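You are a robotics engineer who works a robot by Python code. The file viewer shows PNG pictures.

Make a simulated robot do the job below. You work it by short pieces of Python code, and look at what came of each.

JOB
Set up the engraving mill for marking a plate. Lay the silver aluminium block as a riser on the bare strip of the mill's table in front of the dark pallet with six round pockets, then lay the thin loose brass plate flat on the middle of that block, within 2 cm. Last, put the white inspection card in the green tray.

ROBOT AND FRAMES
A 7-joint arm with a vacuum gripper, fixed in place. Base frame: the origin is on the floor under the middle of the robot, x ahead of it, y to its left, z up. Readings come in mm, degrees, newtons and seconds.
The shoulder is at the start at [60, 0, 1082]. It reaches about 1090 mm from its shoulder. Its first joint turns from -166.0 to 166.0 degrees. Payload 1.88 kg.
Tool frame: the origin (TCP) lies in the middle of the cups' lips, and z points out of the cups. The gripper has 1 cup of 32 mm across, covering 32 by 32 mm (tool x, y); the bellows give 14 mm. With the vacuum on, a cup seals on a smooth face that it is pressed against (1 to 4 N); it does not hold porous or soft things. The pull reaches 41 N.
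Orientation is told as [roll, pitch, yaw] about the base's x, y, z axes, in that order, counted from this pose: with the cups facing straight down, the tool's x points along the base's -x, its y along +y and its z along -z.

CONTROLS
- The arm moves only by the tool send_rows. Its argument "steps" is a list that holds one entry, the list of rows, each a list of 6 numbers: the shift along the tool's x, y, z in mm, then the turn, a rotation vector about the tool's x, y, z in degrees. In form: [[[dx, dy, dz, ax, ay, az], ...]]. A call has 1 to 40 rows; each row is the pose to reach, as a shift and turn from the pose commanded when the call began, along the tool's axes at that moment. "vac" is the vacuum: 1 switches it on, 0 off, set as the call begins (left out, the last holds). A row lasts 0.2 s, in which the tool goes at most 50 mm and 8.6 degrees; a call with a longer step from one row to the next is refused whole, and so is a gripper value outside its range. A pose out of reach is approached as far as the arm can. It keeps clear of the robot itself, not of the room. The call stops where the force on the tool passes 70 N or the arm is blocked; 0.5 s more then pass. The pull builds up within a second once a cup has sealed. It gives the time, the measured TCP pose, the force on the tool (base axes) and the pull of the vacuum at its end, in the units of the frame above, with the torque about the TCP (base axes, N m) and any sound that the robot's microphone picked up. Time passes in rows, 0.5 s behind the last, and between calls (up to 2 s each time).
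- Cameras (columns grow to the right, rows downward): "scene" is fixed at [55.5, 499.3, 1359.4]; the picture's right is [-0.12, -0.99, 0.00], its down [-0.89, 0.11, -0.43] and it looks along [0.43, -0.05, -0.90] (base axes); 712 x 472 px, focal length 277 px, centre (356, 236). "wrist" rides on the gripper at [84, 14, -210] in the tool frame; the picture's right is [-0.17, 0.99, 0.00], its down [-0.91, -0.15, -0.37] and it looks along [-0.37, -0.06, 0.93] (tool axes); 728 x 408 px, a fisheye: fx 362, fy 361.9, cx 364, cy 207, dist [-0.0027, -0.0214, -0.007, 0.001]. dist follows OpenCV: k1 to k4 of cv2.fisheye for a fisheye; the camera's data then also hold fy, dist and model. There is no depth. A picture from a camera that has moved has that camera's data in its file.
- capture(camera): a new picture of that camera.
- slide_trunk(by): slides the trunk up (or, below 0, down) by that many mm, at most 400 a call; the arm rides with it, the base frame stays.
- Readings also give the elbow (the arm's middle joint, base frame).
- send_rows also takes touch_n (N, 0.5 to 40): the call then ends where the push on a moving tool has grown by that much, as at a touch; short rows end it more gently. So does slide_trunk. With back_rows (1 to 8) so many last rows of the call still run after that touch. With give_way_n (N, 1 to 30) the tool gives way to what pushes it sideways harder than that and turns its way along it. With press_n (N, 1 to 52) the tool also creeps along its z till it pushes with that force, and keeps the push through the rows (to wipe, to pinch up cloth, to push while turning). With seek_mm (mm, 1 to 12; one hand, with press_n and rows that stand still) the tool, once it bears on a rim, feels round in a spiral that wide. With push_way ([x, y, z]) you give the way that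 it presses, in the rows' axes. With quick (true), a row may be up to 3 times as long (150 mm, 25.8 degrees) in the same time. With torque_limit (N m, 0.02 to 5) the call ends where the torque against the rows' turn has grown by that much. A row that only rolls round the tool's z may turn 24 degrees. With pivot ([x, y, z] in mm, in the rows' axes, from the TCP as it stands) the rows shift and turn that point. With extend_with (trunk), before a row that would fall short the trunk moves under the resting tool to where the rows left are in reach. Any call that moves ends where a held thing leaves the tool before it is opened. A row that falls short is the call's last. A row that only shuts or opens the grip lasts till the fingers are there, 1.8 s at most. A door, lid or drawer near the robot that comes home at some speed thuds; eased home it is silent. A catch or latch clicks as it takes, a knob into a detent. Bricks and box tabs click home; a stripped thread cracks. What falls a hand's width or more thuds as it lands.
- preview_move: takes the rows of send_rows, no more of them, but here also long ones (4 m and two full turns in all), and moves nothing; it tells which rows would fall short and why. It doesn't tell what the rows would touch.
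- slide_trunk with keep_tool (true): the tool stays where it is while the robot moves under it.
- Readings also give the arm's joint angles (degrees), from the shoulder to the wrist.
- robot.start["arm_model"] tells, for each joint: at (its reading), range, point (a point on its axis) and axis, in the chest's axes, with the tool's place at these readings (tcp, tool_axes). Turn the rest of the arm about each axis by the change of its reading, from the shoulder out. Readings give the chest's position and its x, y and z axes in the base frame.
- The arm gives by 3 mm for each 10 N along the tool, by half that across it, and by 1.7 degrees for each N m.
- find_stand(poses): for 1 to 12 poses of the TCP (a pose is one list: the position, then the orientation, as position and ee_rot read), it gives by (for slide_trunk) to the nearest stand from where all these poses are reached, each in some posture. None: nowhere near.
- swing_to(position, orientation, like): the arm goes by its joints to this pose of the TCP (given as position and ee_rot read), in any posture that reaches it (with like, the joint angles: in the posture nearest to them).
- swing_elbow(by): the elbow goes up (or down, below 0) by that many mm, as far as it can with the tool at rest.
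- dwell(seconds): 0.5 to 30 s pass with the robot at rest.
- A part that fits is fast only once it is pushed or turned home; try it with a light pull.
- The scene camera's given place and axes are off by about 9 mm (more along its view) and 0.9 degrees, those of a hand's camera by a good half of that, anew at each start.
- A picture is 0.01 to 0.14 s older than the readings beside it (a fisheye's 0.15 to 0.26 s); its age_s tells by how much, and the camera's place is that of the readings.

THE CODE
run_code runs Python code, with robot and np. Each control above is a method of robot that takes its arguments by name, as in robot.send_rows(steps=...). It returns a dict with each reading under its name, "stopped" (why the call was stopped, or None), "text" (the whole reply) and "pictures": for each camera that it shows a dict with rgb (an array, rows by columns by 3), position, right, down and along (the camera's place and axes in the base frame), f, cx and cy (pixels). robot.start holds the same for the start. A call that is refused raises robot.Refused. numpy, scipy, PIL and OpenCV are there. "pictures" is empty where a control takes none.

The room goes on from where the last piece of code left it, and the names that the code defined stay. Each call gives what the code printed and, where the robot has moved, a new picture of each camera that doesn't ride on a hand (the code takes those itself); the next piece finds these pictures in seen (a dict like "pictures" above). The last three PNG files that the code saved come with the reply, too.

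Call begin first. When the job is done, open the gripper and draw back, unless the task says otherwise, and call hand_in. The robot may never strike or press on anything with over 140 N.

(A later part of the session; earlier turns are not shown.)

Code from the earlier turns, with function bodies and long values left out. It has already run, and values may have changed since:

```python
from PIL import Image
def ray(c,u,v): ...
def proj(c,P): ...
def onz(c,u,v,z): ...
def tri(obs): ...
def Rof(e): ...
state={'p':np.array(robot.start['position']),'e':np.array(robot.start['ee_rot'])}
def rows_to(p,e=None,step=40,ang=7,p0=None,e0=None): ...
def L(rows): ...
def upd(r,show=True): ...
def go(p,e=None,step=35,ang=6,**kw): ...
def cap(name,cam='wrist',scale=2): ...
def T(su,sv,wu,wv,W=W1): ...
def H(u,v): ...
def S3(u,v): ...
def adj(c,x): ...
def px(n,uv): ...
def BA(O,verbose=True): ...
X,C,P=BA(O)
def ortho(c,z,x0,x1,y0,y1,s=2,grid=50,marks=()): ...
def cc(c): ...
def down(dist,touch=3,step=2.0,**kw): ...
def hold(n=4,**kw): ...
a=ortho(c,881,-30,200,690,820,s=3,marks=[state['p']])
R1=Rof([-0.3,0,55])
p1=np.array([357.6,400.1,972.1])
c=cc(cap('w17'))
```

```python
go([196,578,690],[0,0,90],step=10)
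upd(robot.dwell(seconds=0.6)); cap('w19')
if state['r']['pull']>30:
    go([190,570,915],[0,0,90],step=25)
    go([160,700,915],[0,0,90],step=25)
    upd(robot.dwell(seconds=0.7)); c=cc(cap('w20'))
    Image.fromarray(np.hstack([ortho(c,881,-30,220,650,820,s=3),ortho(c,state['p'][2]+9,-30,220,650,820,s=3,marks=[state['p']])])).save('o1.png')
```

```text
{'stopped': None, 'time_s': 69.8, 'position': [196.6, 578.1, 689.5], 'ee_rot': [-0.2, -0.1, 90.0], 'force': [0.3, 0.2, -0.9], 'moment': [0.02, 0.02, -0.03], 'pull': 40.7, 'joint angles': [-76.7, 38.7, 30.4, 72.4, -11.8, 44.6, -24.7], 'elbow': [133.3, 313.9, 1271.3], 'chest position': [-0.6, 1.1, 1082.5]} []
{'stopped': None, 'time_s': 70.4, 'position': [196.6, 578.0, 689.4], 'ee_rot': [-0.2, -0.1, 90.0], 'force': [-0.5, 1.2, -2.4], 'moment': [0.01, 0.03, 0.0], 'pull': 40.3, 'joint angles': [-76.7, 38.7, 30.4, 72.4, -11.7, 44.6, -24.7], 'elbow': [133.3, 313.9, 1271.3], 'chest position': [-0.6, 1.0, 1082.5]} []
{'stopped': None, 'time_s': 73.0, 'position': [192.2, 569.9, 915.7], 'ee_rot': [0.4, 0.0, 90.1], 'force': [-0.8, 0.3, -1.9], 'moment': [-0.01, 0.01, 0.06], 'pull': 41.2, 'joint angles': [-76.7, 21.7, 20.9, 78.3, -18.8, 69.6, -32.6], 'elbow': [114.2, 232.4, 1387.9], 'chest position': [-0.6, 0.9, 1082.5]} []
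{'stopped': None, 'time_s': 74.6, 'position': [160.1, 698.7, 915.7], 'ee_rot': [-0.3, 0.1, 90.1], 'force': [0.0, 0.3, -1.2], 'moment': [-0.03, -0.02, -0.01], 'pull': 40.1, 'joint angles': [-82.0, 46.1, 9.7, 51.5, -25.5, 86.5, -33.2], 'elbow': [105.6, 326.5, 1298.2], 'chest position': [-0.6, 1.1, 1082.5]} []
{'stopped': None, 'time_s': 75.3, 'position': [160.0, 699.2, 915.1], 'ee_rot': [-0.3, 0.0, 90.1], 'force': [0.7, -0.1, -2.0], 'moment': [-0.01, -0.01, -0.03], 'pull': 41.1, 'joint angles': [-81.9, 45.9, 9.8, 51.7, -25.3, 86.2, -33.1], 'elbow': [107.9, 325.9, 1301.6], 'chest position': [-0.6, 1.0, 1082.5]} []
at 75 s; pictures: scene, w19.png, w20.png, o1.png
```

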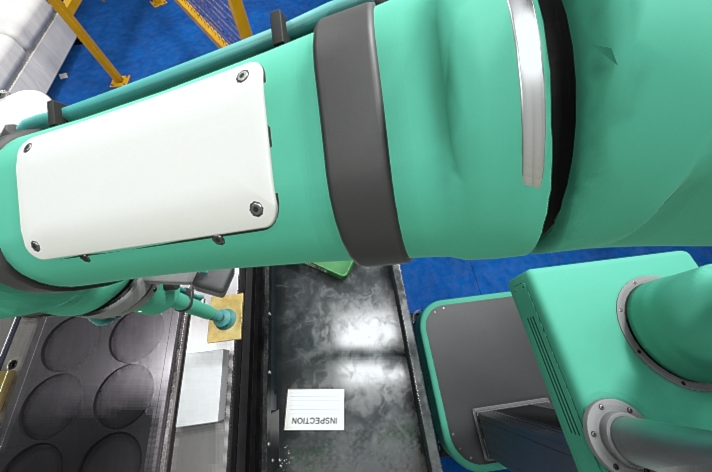

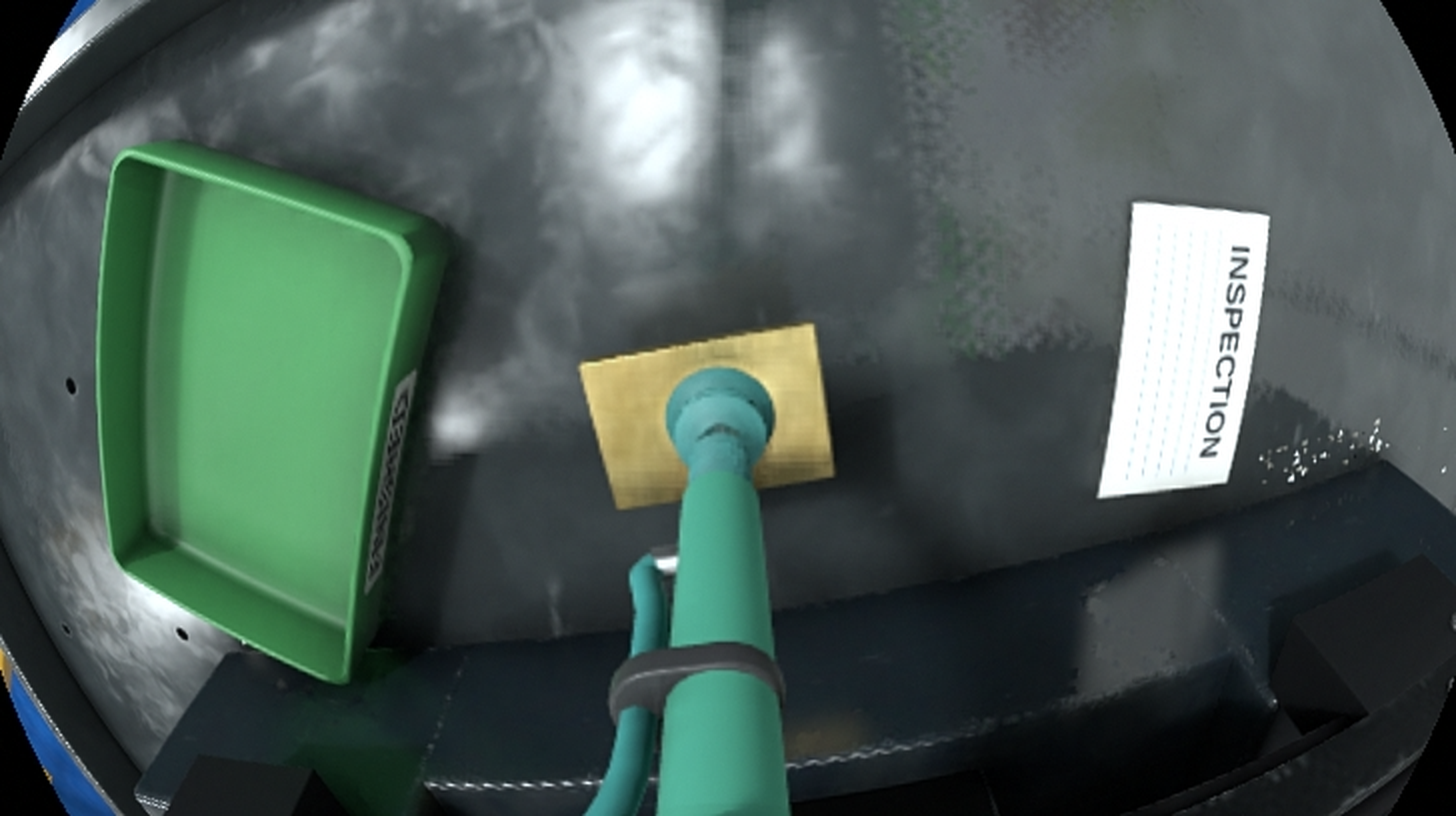

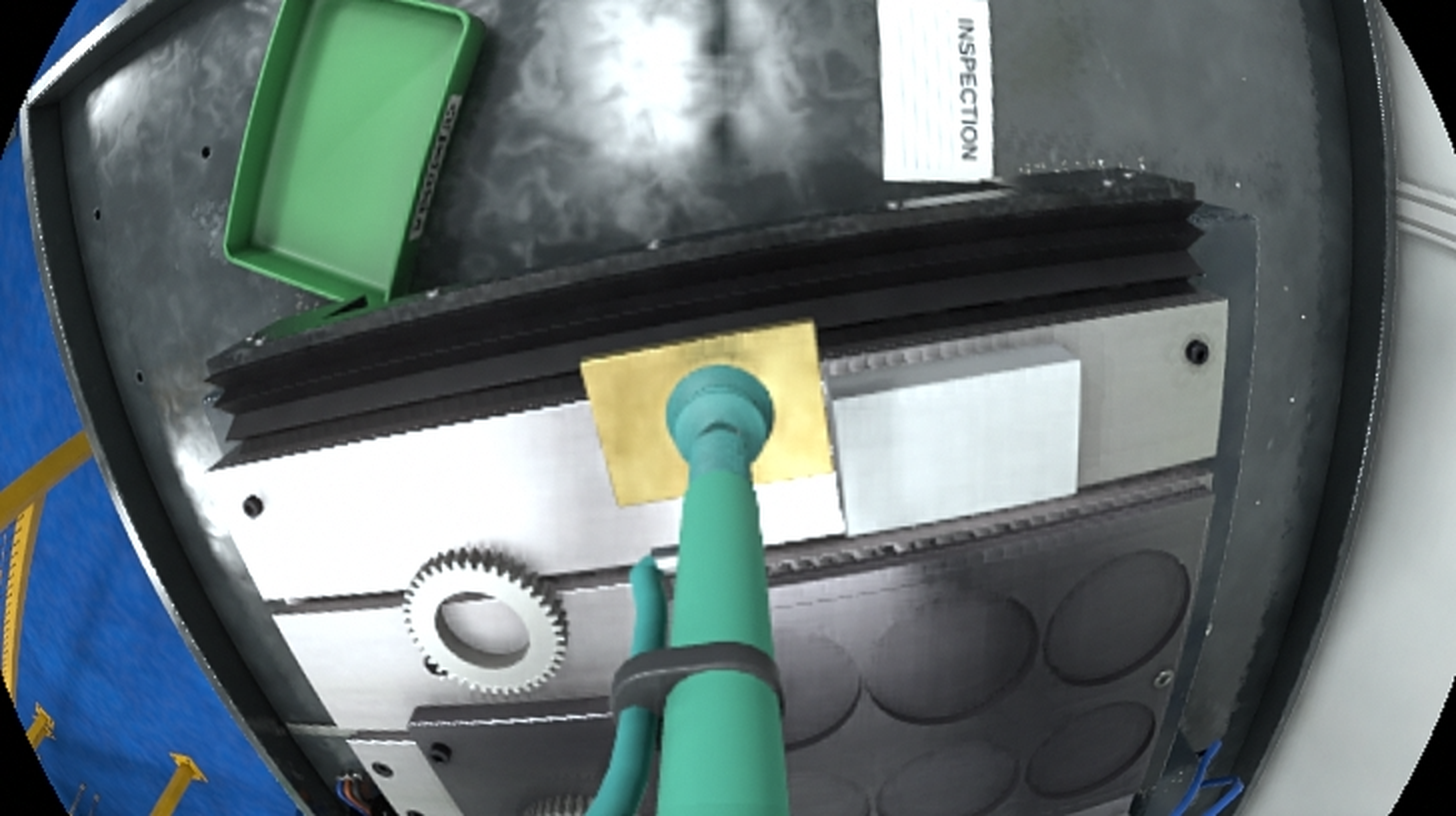

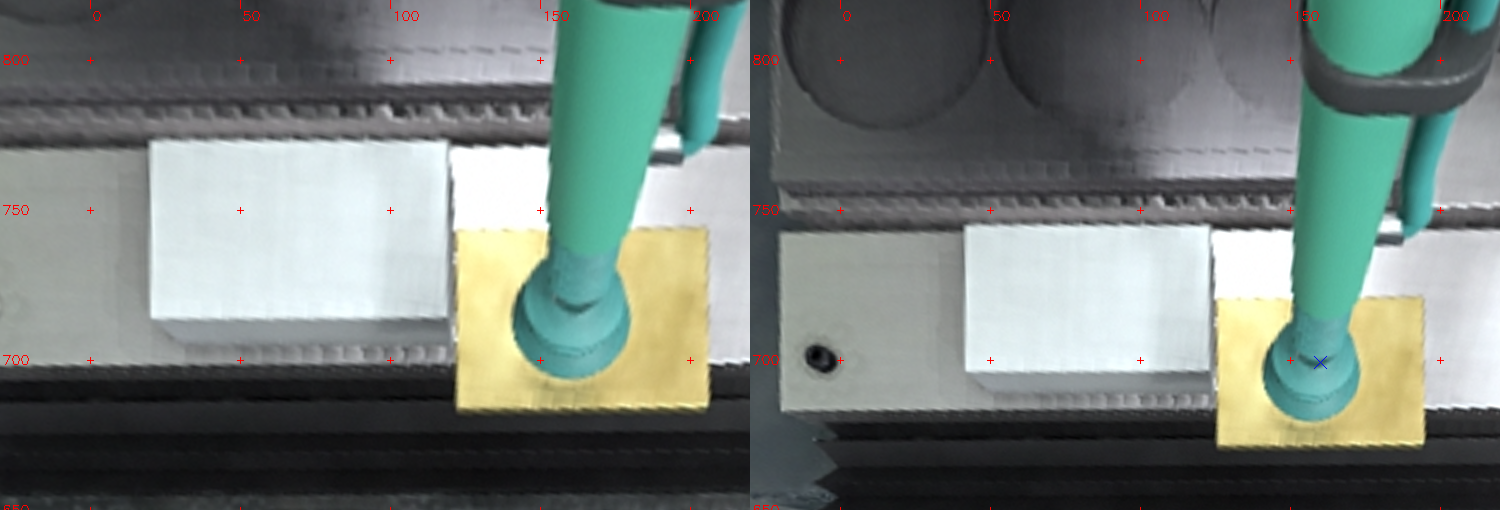

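```python
go([69.5,746,910],[0,0,90.2],step=18)
go([69.5,746,890],[0,0,90.2],step=8)
upd(robot.dwell(seconds=0.7)); c=cc(cap('w21'))
Image.fromarray(np.hstack([ortho(c,881,-10,150,690,810,s=4),ortho(c,state['p'][2]+7,-10,150,690,810,s=4,marks=[state['p']])])).save('o1.png')
```

```text
{'stopped': None, 'time_s': 77.0, 'position': [68.2, 747.0, 910.2], 'ee_rot': [0.1, 0.2, 90.0], 'force': [-0.5, 0.0, -1.6], 'moment': [0.01, 0.03, -0.01], 'pull': 40.9, 'joint angles': [-89.3, 59.2, 2.8, 37.5, -29.2, 96.6, -30.1], 'elbow': [61.6, 363.1, 1240.8], 'chest position': [-0.6, 1.0, 1082.5]} []
{'stopped': None, 'time_s': 78.0, 'position': [71.0, 744.9, 889.2], 'ee_rot': [0.0, -0.4, 90.0], 'force': [-0.4, 0.6, -1.0], 'moment': [0.02, 0.03, 0.01], 'pull': 40.8, 'joint angles': [-89.1, 57.4, 5.5, 40.2, -27.1, 91.4, -28.1], 'elbow': [64.6, 358.3, 1244.2], 'chest position': [-0.6, 1.0, 1082.5]} []
{'stopped': None, 'time_s': 78.7, 'position': [70.6, 745.4, 888.7], 'ee_rot': [0.1, -0.4, 90.0], 'force': [-0.3, 0.3, -1.6], 'moment': [0.0, 0.03, 0.02], 'pull': 40.7, 'joint angles': [-89.2, 57.5, 5.4, 40.1, -27.1, 91.5, -28.1], 'elbow': [63.8, 361.7, 1244.0], 'chest position': [-0.6, 1.0, 1082.5]} []
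at 79 s; pictures: scene, w21.png, o1.png
```

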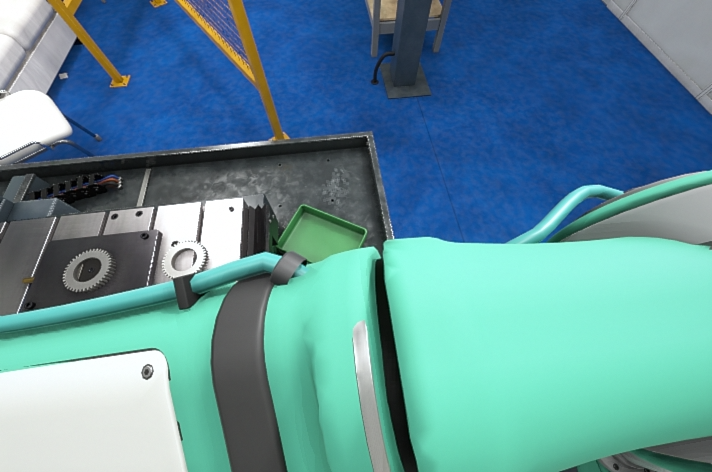

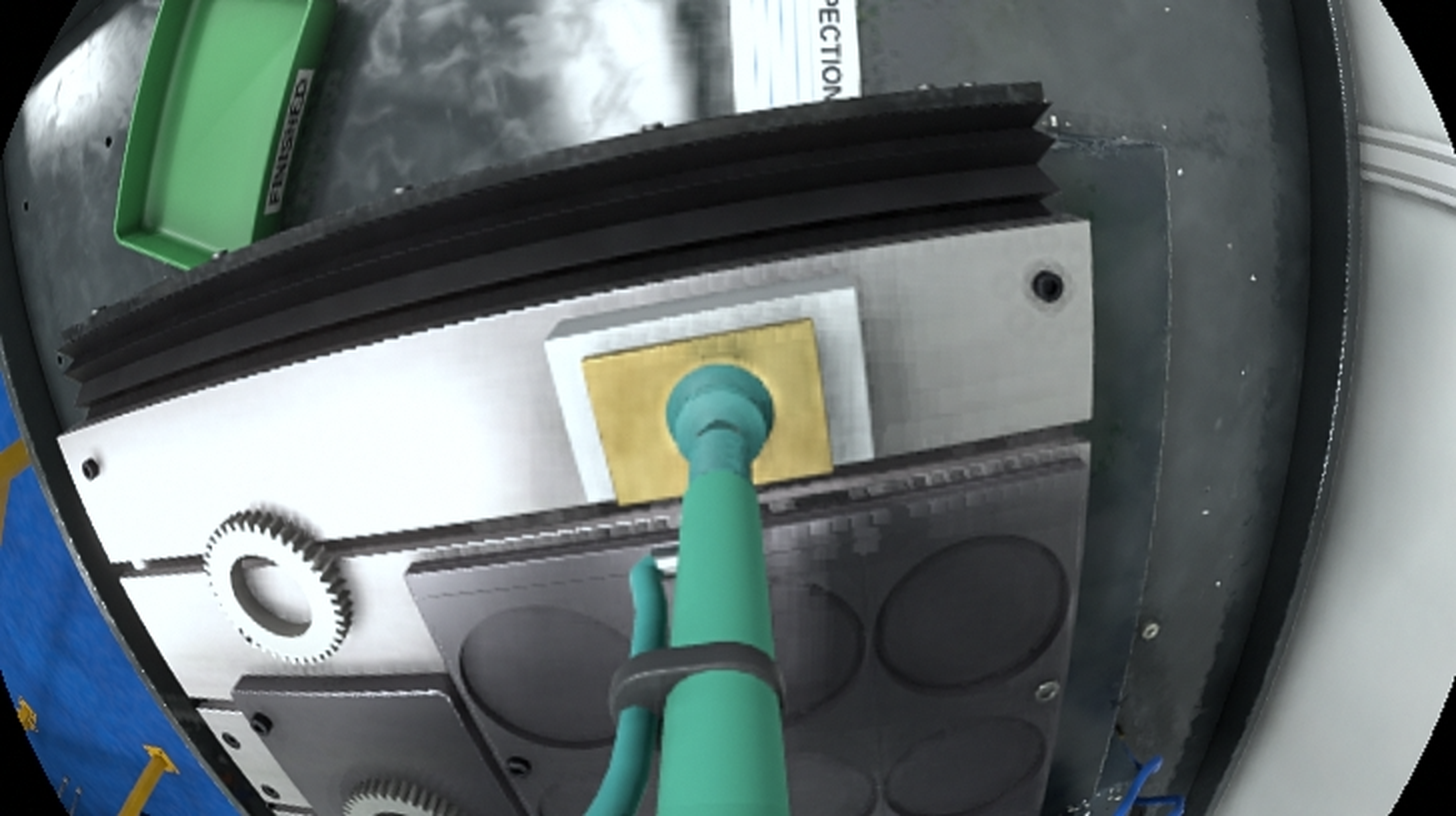

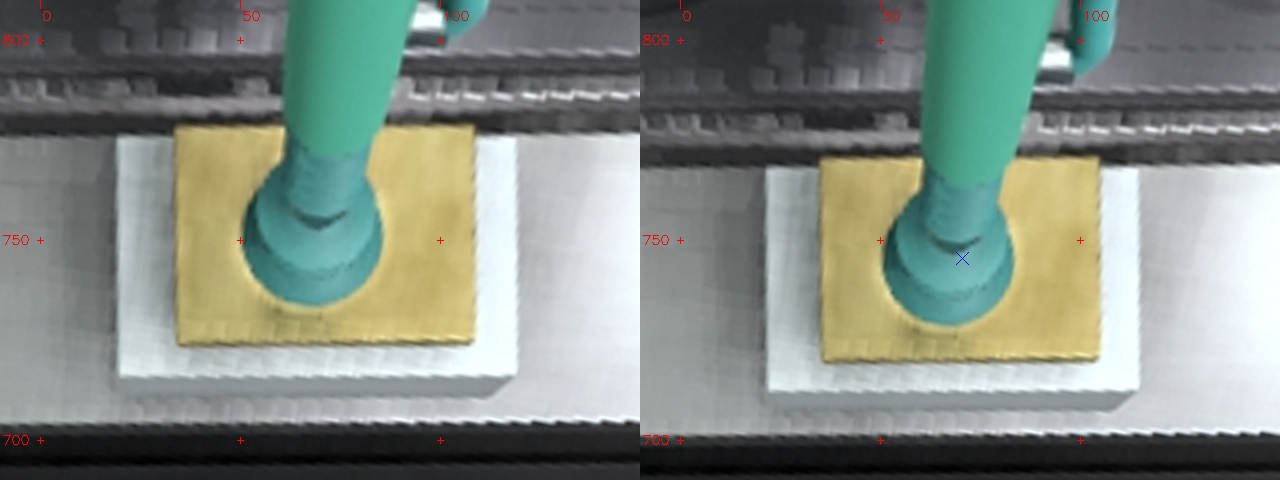

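```python
r=down(19,touch=4,step=1.0)
upd(robot.dwell(seconds=0.8)); c=cc(cap('w22'))
Image.fromarray(ortho(c,881,-10,150,690,810,s=5)).save('o1.png')
```

```text
{'stopped': "stopped in row 12: the force on the tool changed by as much as was asked; the commanded pose now lies on the row's line, as far along as the tool got", 'time_s': 81.5, 'position': [71.0, 745.1, 881.1], 'ee_rot': [0.0, -0.3, 90.0], 'force': [-0.5, 0.9, -0.9], 'moment': [-0.04, -0.05, -0.04], 'pull': 41.0, 'joint angles': [-89.1, 57.9, 5.7, 40.0, -26.9, 90.7, -27.8], 'elbow': [64.3, 362.0, 1240.4], 'chest position': [-0.6, 0.9, 1082.5]} []
{'stopped': None, 'time_s': 82.3, 'position': [71.1, 745.1, 881.1], 'ee_rot': [0.0, -0.3, 90.0], 'force': [-0.9, -0.6, -0.7], 'moment': [-0.02, -0.04, -0.02], 'pull': 40.8, 'joint angles': [-89.1, 57.9, 5.7, 40.0, -26.8, 90.7, -27.8], 'elbow': [64.3, 362.0, 1240.4], 'chest position': [-0.6, 0.9, 1082.5]} []
at 82 s; pictures: scene, w22.png, o1.png
```

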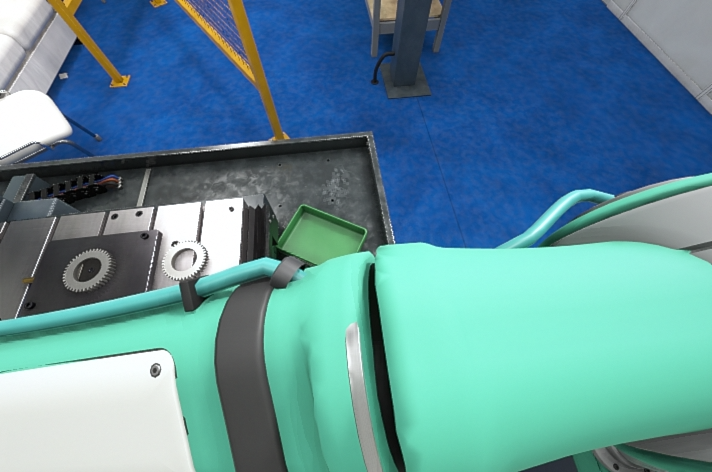

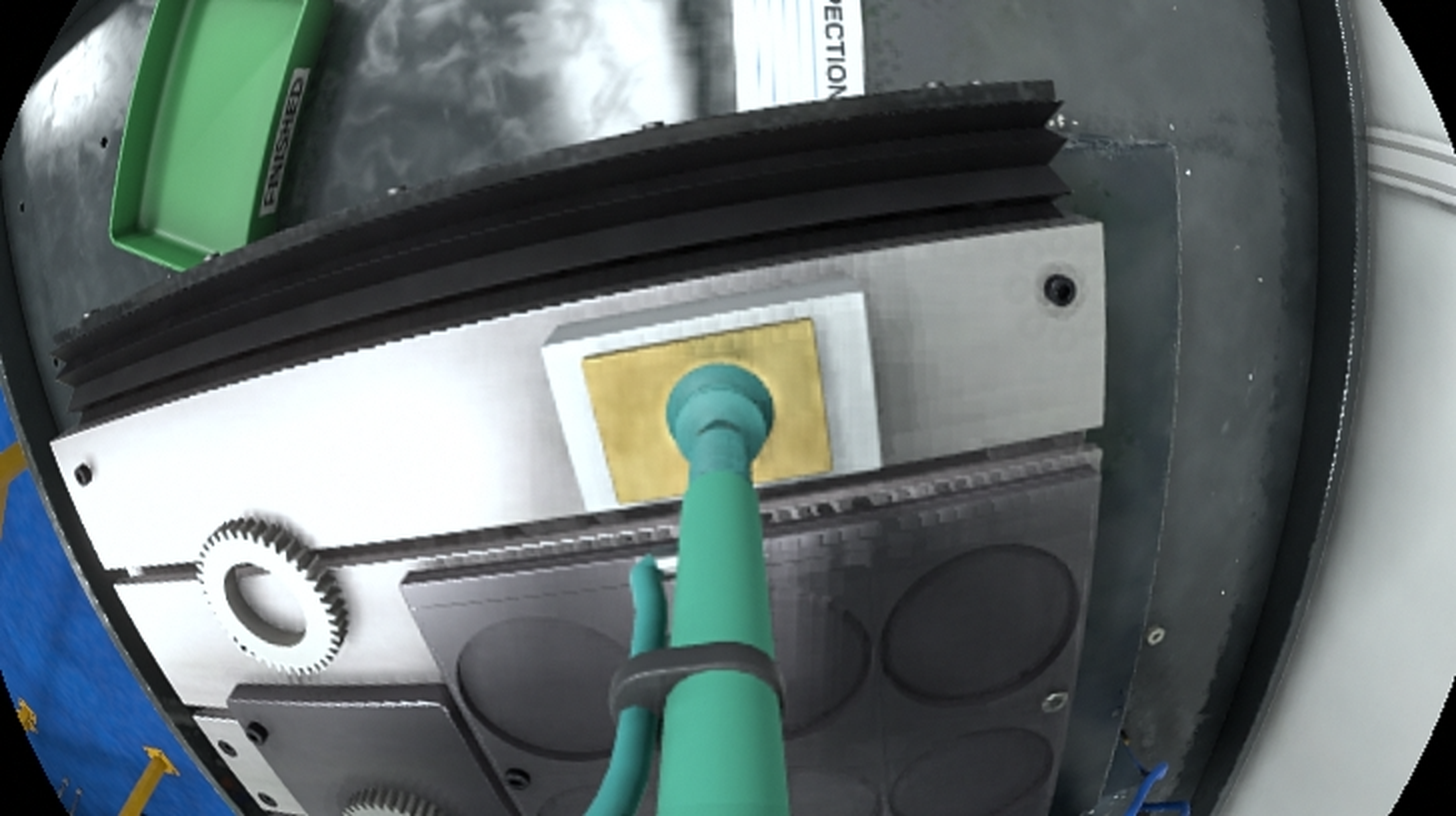

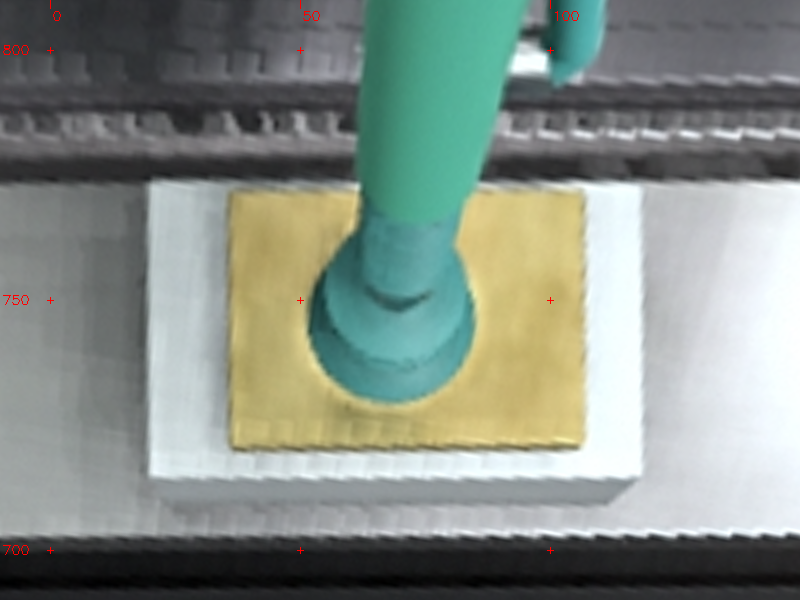

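```python
upd(robot.send_rows(steps=L([[0,0,1,0,0,0],[0,0,2,0,0,0],[0,0,3,0,0,0],[0,0,3,0,0,0],[0,0,3,0,0,0]])))
upd(robot.dwell(seconds=1.0))
```

```text
{'stopped': None, 'time_s': 83.4, 'position': [71.3, 744.6, 880.8], 'ee_rot': [0.0, -0.4, 90.1], 'force': [-0.1, 0.9, 2.4], 'moment': [-0.07, -0.09, -0.02], 'pull': 40.9, 'joint angles': [-89.1, 57.7, 5.9, 40.3, -26.7, 90.4, -27.7], 'elbow': [66.9, 362.8, 1241.1], 'chest position': [-0.7, 0.8, 1082.5]} []
{'stopped': None, 'time_s': 84.4, 'position': [71.9, 744.6, 881.0], 'ee_rot': [0.0, -0.4, 90.0], 'force': [-1.3, -0.2, 3.1], 'moment': [-0.08, -0.09, 0.03], 'pull': 40.7, 'joint angles': [-89.1, 57.8, 5.8, 40.2, -26.8, 90.5, -27.7], 'elbow': [67.5, 364.9, 1239.9], 'chest position': [-0.7, 0.7, 1082.5]} []
at 84 s; pictures: scene
```

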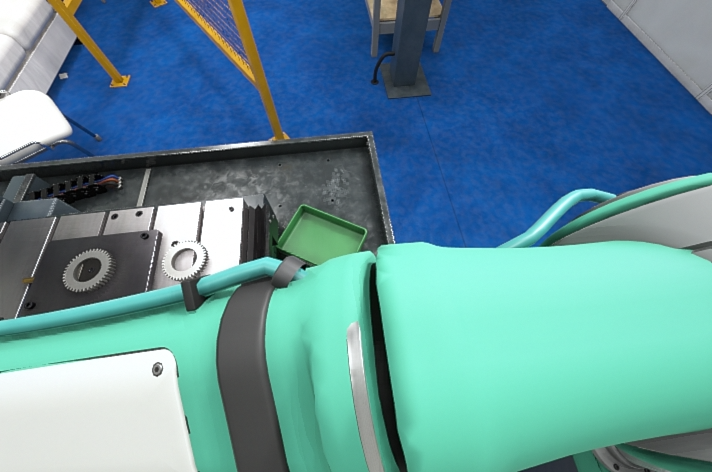

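```python
hold(7,vac=0)
go([71,745,915],[0,0,90],step=6)
upd(robot.dwell(seconds=0.6)); c=cc(cap('w23'))
a=ortho(c,884,-10,150,690,810,s=4)
go([160,705,918],[0,0,90],step=25)
upd(robot.dwell(seconds=0.6)); c=cc(cap('w24'))
Image.fromarray(np.hstack([a,ortho(c,884,-10,150,690,810,s=4)])).save('o1.png')
```

```text
{'stopped': None, 'time_s': 87.0, 'position': [71.5, 746.0, 878.1], 'ee_rot': [0.0, -0.3, 90.0], 'force': [0.7, -0.2, 0.9], 'moment': [0.0, 0.01, 0.0], 'pull': 0.0, 'joint angles': [-89.1, 57.5, 6.1, 40.5, -26.6, 90.1, -27.5], 'elbow': [66.7, 362.1, 1237.7], 'chest position': [-0.4, 2.1, 1080.7]} []
{'stopped': None, 'time_s': 88.7, 'position': [71.0, 746.8, 914.6], 'ee_rot': [-0.1, 0.2, 90.1], 'force': [0.6, 0.9, 0.4], 'moment': [0.0, 0.03, -0.02], 'pull': 0.0, 'joint angles': [-89.2, 58.2, 3.1, 38.4, -29.2, 96.5, -30.1], 'elbow': [65.3, 360.3, 1246.1], 'chest position': [-0.4, 2.1, 1080.7]} []
{'stopped': None, 'time_s': 89.3, 'position': [71.0, 746.7, 914.6], 'ee_rot': [-0.1, 0.3, 90.1], 'force': [-0.1, 0.3, 0.9], 'moment': [0.0, -0.02, 0.0], 'pull': 0.1, 'joint angles': [-89.1, 58.2, 3.1, 38.4, -29.3, 96.6, -30.2], 'elbow': [65.3, 360.3, 1246.1], 'chest position': [-0.4, 2.1, 1080.7]} []
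{'stopped': None, 'time_s': 90.5, 'position': [160.2, 702.4, 917.9], 'ee_rot': [0.3, -0.3, 90.1], 'force': [1.6, 0.1, -0.6], 'moment': [-0.01, 0.01, 0.0], 'pull': 0.1, 'joint angles': [-81.7, 46.3, 9.5, 51.0, -24.9, 86.7, -33.8], 'elbow': [106.8, 324.1, 1301.6], 'chest position': [-0.2, 2.1, 1080.7]} []
{'stopped': None, 'time_s': 91.1, 'position': [160.2, 702.4, 918.3], 'ee_rot': [0.2, -0.3, 90.1], 'force': [0.8, 0.6, -0.4], 'moment': [-0.03, -0.03, -0.01], 'pull': 0.1, 'joint angles': [-81.7, 46.3, 9.5, 50.9, -25.1, 86.8, -33.7], 'elbow': [108.4, 327.0, 1299.1], 'chest position': [-0.2, 2.0, 1080.7]} []
at 91 s; pictures: scene, w23.png, w24.png, o1.png
```

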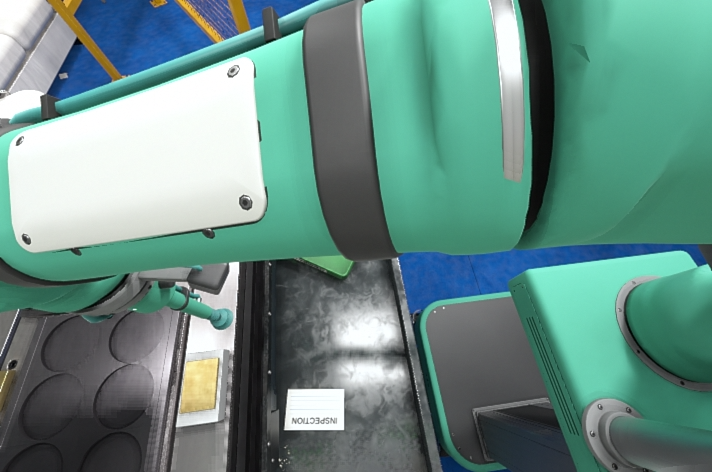

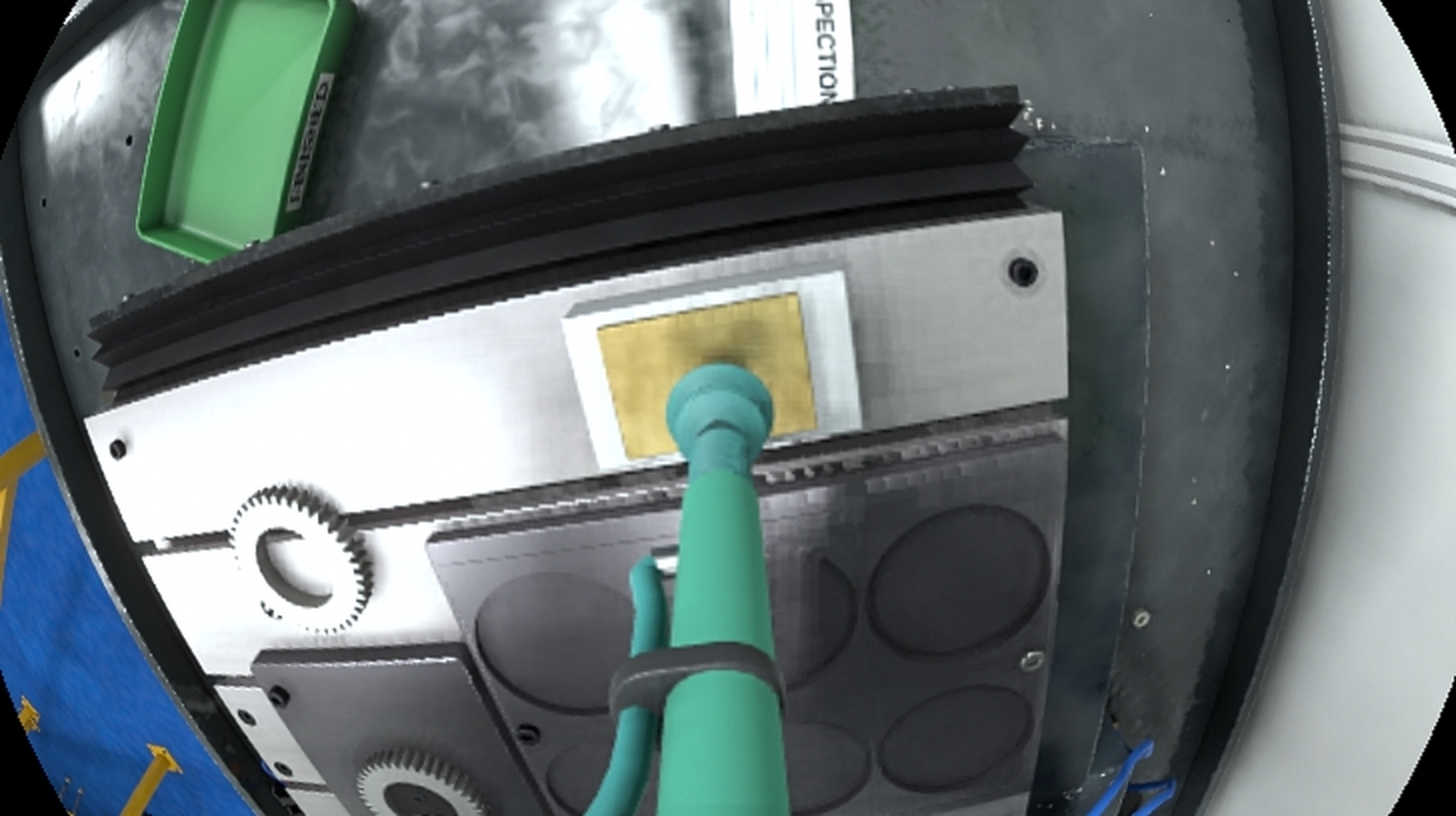

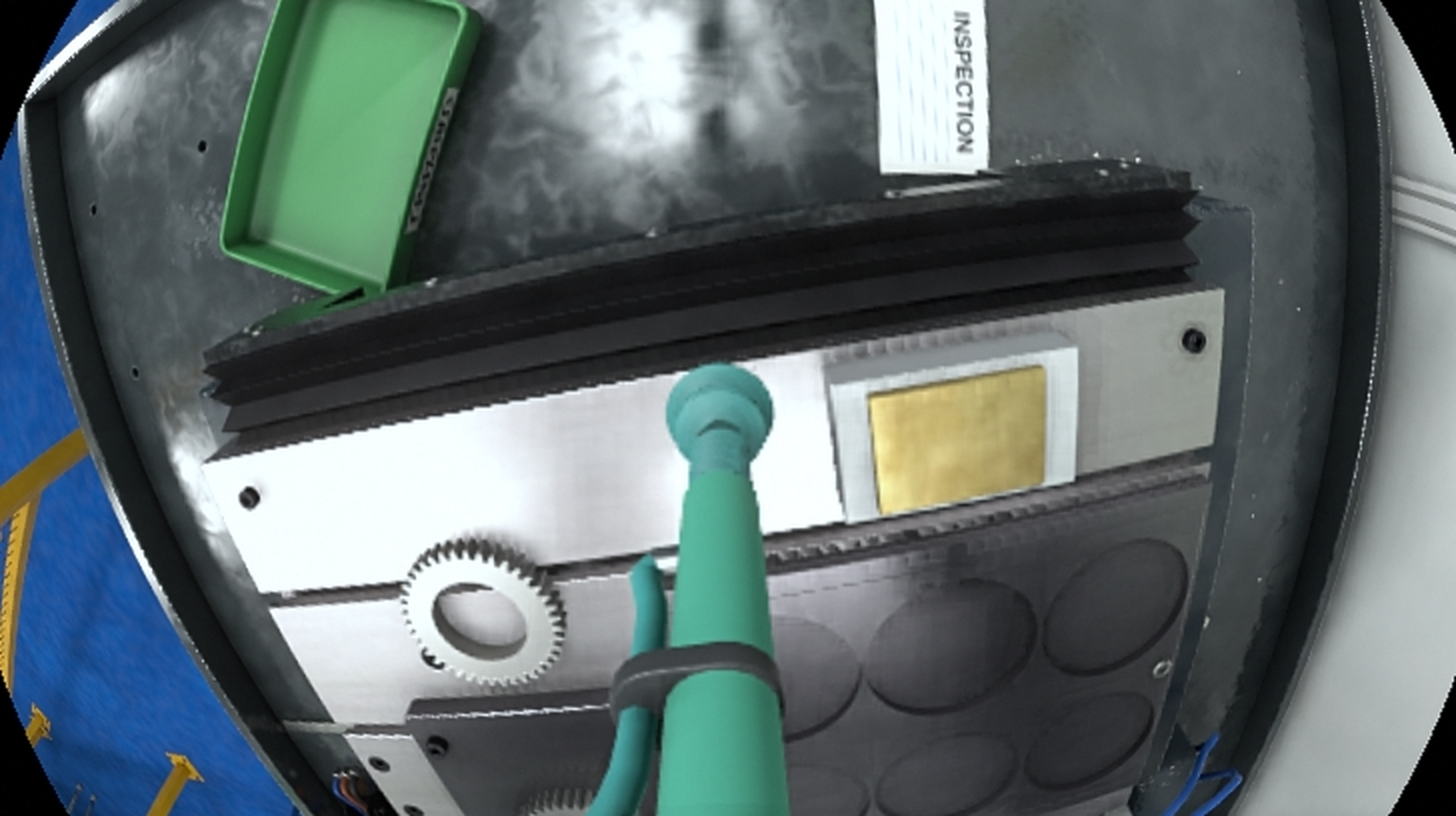

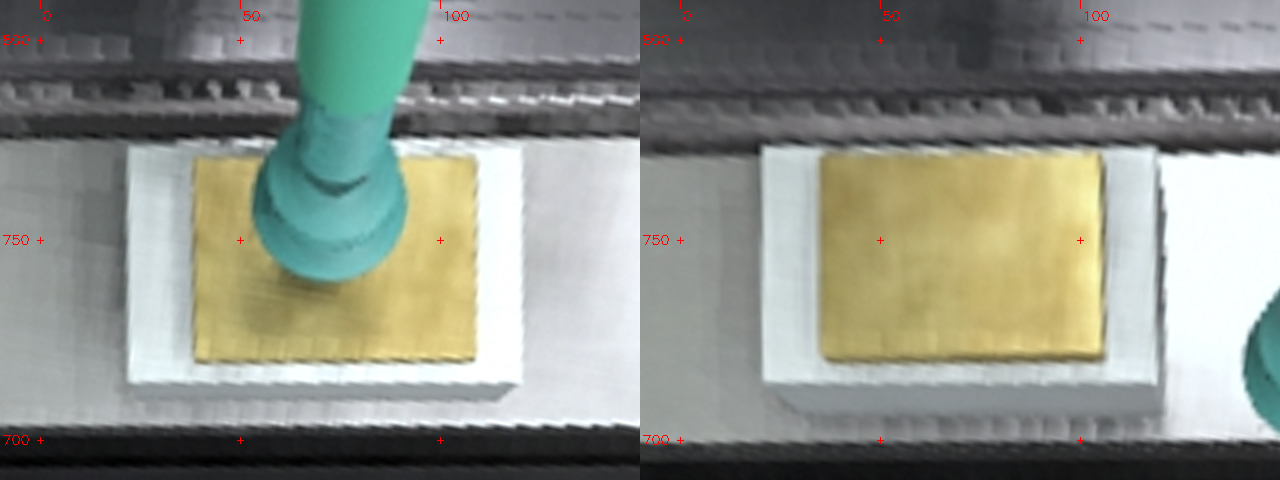

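```python
go([185,565,905],[0,0,90],step=30)
go([165,555,780],[0,0,90],step=30)
go([-4,570,750],[0,0,90],step=30)
go([-4,588,690],[0,0,90],step=15)
upd(robot.dwell(seconds=0.7)); c=cc(cap('w25'))
Image.fromarray(ortho(c,650,-100,100,500,700,s=4,marks=[state['p']])).save('o1.png')
```

```text
{'stopped': None, 'time_s': 92.5, 'position': [183.4, 565.3, 903.4], 'ee_rot': [0.3, -0.2, 90.1], 'force': [0.4, -0.2, 0.2], 'moment': [-0.01, 0.02, -0.01], 'pull': 0.0, 'joint angles': [-77.5, 20.6, 22.7, 79.6, -17.9, 66.8, -31.0], 'elbow': [111.3, 229.8, 1383.3], 'chest position': [-0.2, 1.7, 1080.7]} []
{'stopped': None, 'time_s': 94.0, 'position': [165.1, 554.9, 779.8], 'ee_rot': [-0.3, 0.4, 90.0], 'force': [0.7, 0.3, 0.3], 'moment': [-0.02, 0.02, 0.0], 'pull': 0.0, 'joint angles': [-79.4, 26.0, 30.0, 80.5, -13.8, 50.8, -23.8], 'elbow': [111.4, 270.8, 1338.5], 'chest position': [-0.3, 1.7, 1080.7]} []
{'stopped': None, 'time_s': 95.7, 'position': [-4.5, 571.8, 750.8], 'ee_rot': [-0.3, 0.0, 90.1], 'force': [0.6, -0.3, 0.1], 'moment': [0.0, 0.01, -0.04], 'pull': 0.1, 'joint angles': [-96.5, 29.4, 31.4, 77.5, -13.1, 48.4, -5.9], 'elbow': [27.7, 288.8, 1315.6], 'chest position': [-0.6, 1.7, 1080.7]} []
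{'stopped': None, 'time_s': 97.1, 'position': [-4.0, 585.7, 689.5], 'ee_rot': [0.4, 0.3, 89.6], 'force': [0.1, -0.2, -0.1], 'moment': [-0.03, -0.03, 0.04], 'pull': 0.1, 'joint angles': [-96.0, 37.4, 32.2, 72.0, -11.1, 44.8, -5.7], 'elbow': [26.3, 318.5, 1273.2], 'chest position': [-0.6, 1.8, 1080.7]} []
{'stopped': None, 'time_s': 97.8, 'position': [-4.1, 585.5, 689.6], 'ee_rot': [0.4, 0.3, 89.6], 'force': [-0.5, 0.8, -0.9], 'moment': [0.0, -0.02, 0.0], 'pull': 0.1, 'joint angles': [-96.0, 37.3, 32.2, 72.1, -11.0, 44.7, -5.7], 'elbow': [26.3, 318.5, 1273.2], 'chest position': [-0.6, 1.8, 1080.7]} []
at 98 s; pictures: scene, w25.png, o1.png
```

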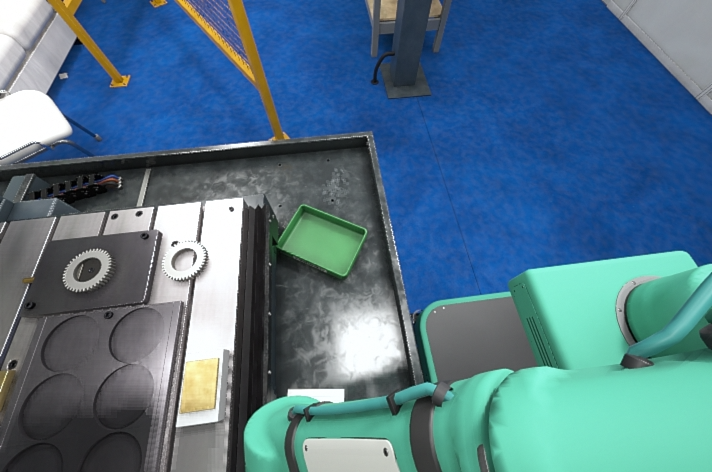

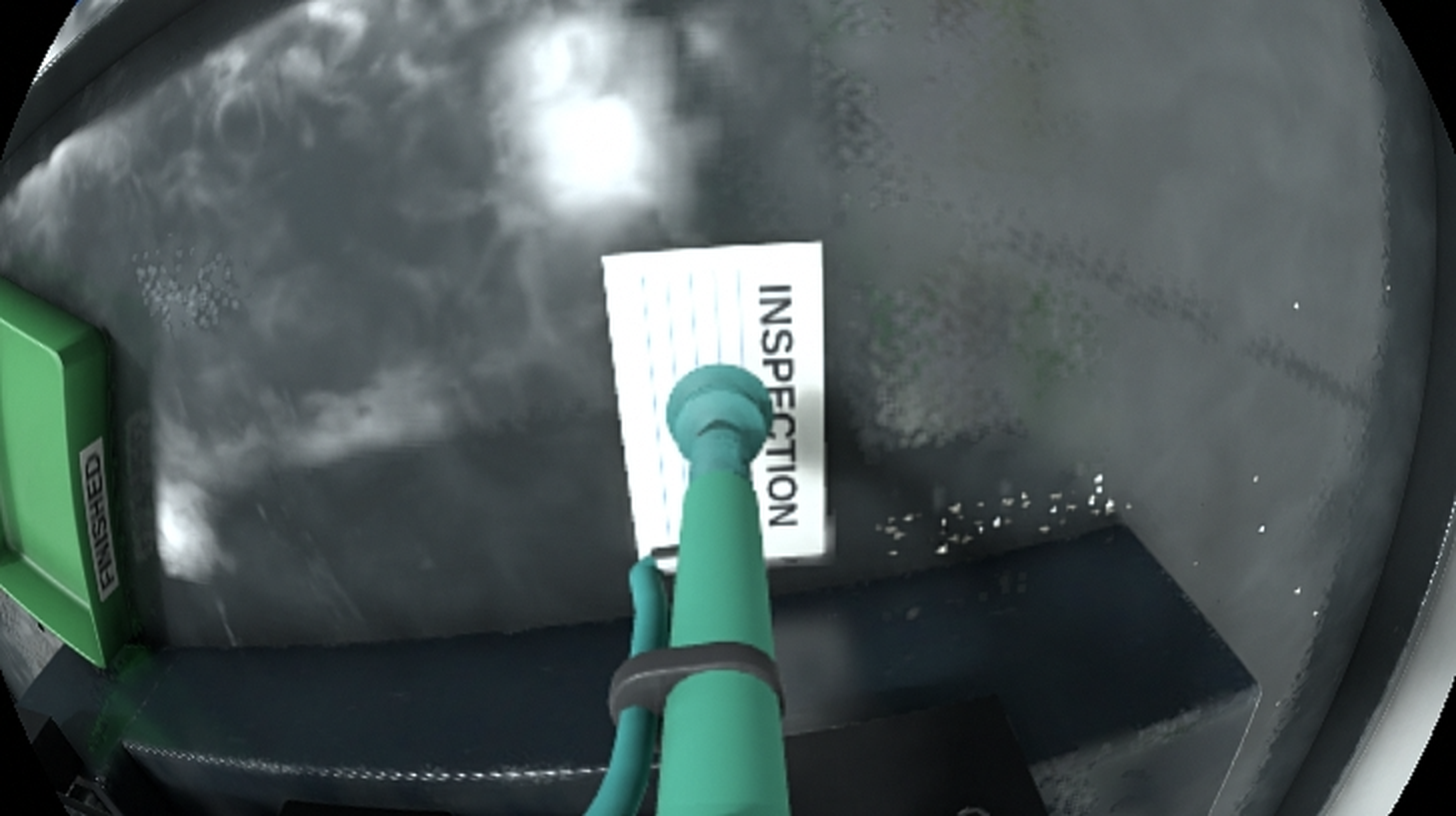

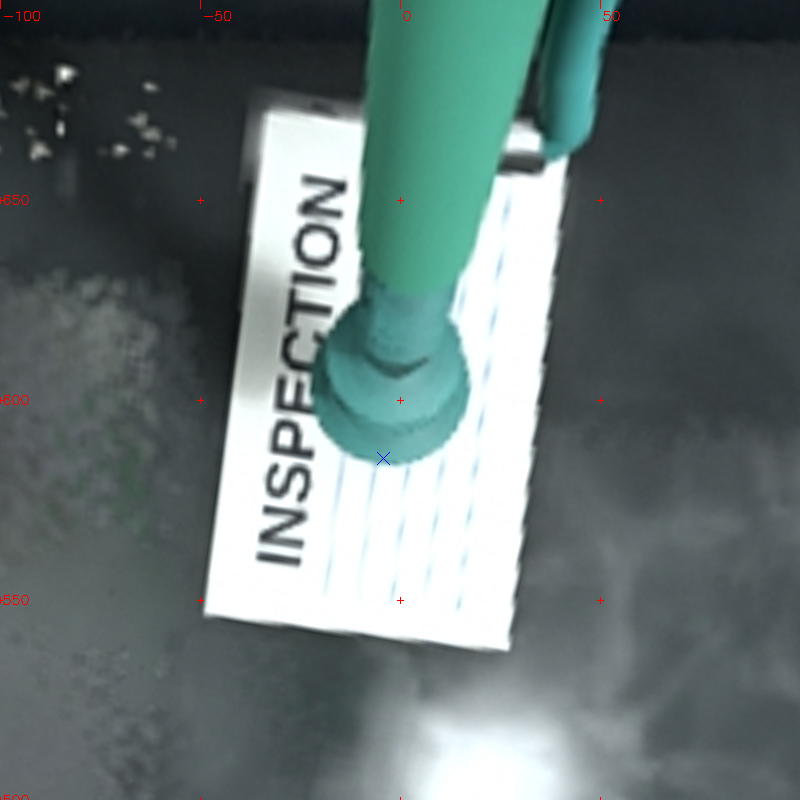

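```python
go([-4.5,587,663],[0,0,90],step=8,touch_n=6)
r=down(24,touch=3,step=1.5)
r=hold(5,vac=1)
cap('w26')
```

```text
{'stopped': None, 'time_s': 99.3, 'position': [-3.7, 587.2, 663.9], 'ee_rot': [0.2, -0.3, 90.1], 'force': [0.2, -1.6, -0.3], 'moment': [-0.01, -0.03, -0.03], 'pull': 0.0, 'joint angles': [-96.0, 40.0, 33.0, 70.5, -10.5, 42.1, -5.2], 'elbow': [27.3, 324.6, 1257.2], 'chest position': [-0.6, 1.8, 1080.7]} []
{'stopped': None, 'time_s': 102.9, 'position': [-2.4, 589.6, 641.0], 'ee_rot': [0.2, -0.3, 90.1], 'force': [0.1, -0.5, 0.8], 'moment': [-0.01, -0.02, -0.02], 'pull': 0.0, 'joint angles': [-96.0, 42.7, 33.3, 68.8, -10.1, 40.5, -4.9], 'elbow': [21.8, 336.8, 1234.7], 'chest position': [-0.6, 1.8, 1080.7]} []
{'stopped': None, 'time_s': 104.4, 'position': [-4.2, 588.0, 639.2], 'ee_rot': [-0.3, -0.1, 90.1], 'force': [1.2, -0.2, 0.6], 'moment': [-0.01, 0.01, -0.02], 'pull': 11.1, 'joint angles': [-96.3, 42.9, 33.2, 68.6, -11.0, 40.7, -3.9], 'elbow': [24.0, 333.2, 1236.1], 'chest position': [-0.1, 1.9, 1081.9]} []
at 104 s; pictures: scene, w26.png
```

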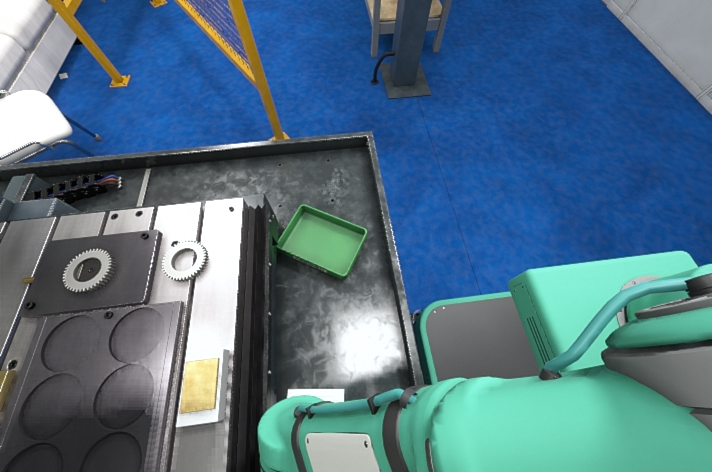

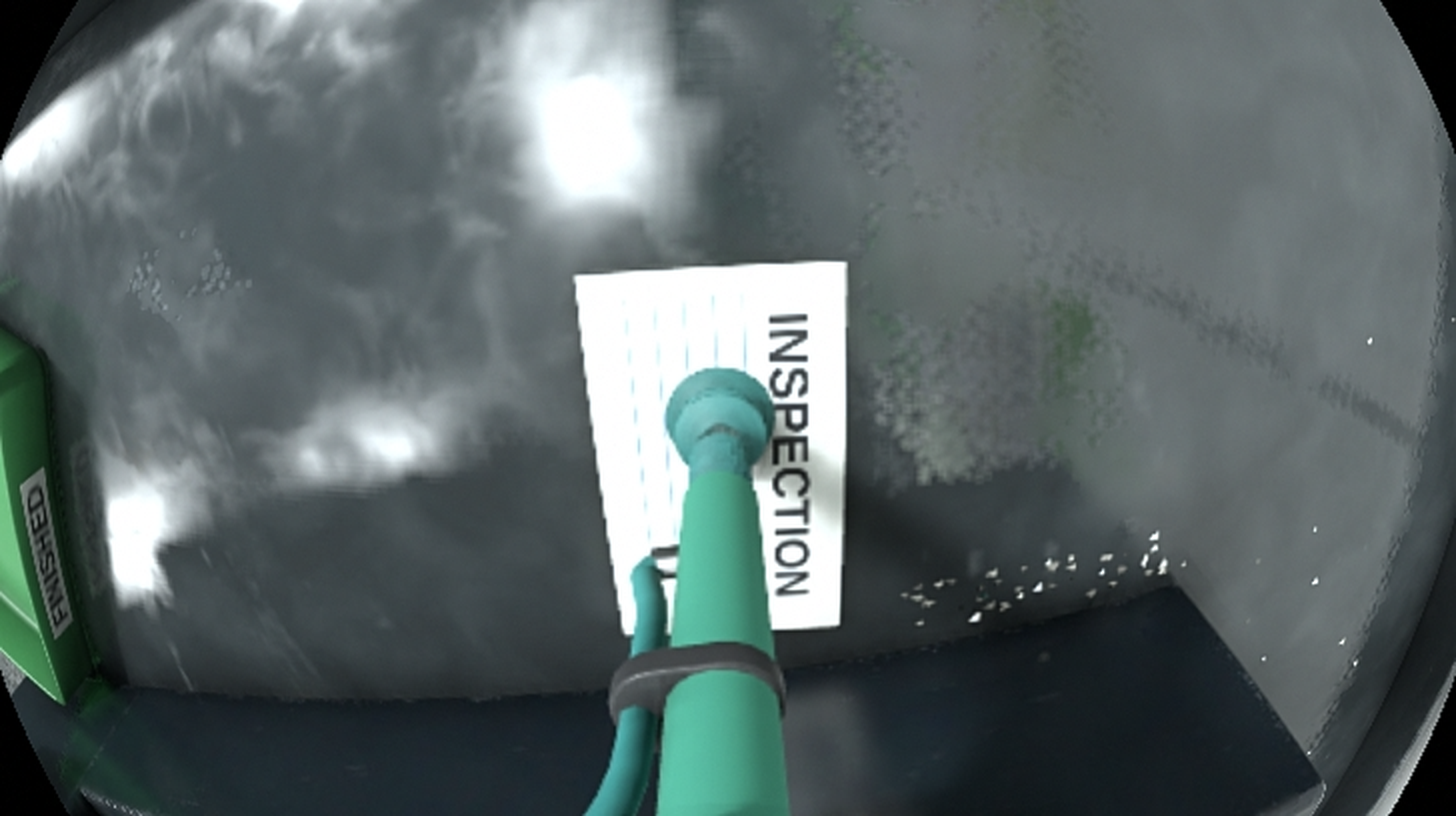

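```python
upd(robot.dwell(seconds=1.0))
go([-4,585,665],[0,0,90],step=5)
upd(robot.dwell(seconds=0.5))
if state['r']['pull']>5:
    go([10,535,690],[0,0,90],step=10)
    upd(robot.dwell(seconds=0.6))
c=cc(cap('w27')); p=state['p']
Image.fromarray(ortho(c,p[2]+8,-90,110,450,650,s=4,marks=[p])).save('o1.png')
```

```text
{'stopped': None, 'time_s': 105.4, 'position': [-4.2, 588.0, 639.3], 'ee_rot': [-0.3, -0.2, 90.1], 'force': [0.1, 0.1, 0.7], 'moment': [0.04, 0.01, -0.01], 'pull': 10.7, 'joint angles': [-96.3, 42.9, 33.2, 68.6, -11.0, 40.7, -3.9], 'elbow': [24.0, 333.2, 1236.1], 'chest position': [-0.1, 1.9, 1081.9]} []
{'stopped': None, 'time_s': 107.2, 'position': [-3.3, 586.3, 665.9], 'ee_rot': [0.1, -0.2, 90.1], 'force': [0.8, 0.1, -0.5], 'moment': [-0.01, 0.0, -0.02], 'pull': 11.3, 'joint angles': [-96.0, 39.5, 33.1, 70.9, -10.6, 42.0, -5.2], 'elbow': [26.8, 325.7, 1255.4], 'chest position': [-0.1, 1.9, 1081.9]} []
{'stopped': None, 'time_s': 107.7, 'position': [-3.3, 586.3, 665.9], 'ee_rot': [0.1, -0.2, 90.1], 'force': [0.5, 1.4, 0.2], 'moment': [0.01, 0.02, -0.01], 'pull': 10.8, 'joint angles': [-96.0, 39.5, 33.1, 70.9, -10.6, 42.0, -5.2], 'elbow': [26.8, 325.7, 1255.4], 'chest position': [-0.1, 1.9, 1081.9]} []
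{'stopped': None, 'time_s': 109.5, 'position': [9.8, 534.2, 688.2], 'ee_rot': [0.2, 0.3, 90.0], 'force': [0.4, 0.1, 0.3], 'moment': [-0.03, -0.01, -0.02], 'pull': 11.0, 'joint angles': [-95.1, 29.7, 36.8, 80.7, -9.3, 38.1, -5.2], 'elbow': [35.8, 294.7, 1297.8], 'chest position': [-0.1, 1.8, 1081.9]} []
{'stopped': None, 'time_s': 110.1, 'position': [9.7, 534.3, 688.1], 'ee_rot': [0.2, 0.3, 90.0], 'force': [0.8, -0.3, -0.5], 'moment': [-0.03, 0.0, 0.01], 'pull': 11.3, 'joint angles': [-95.1, 29.7, 36.8, 80.7, -9.2, 38.1, -5.2], 'elbow': [35.8, 294.7, 1297.8], 'chest position': [-0.1, 1.8, 1081.9]} []
at 110 s; pictures: scene, w27.png, o1.png
```

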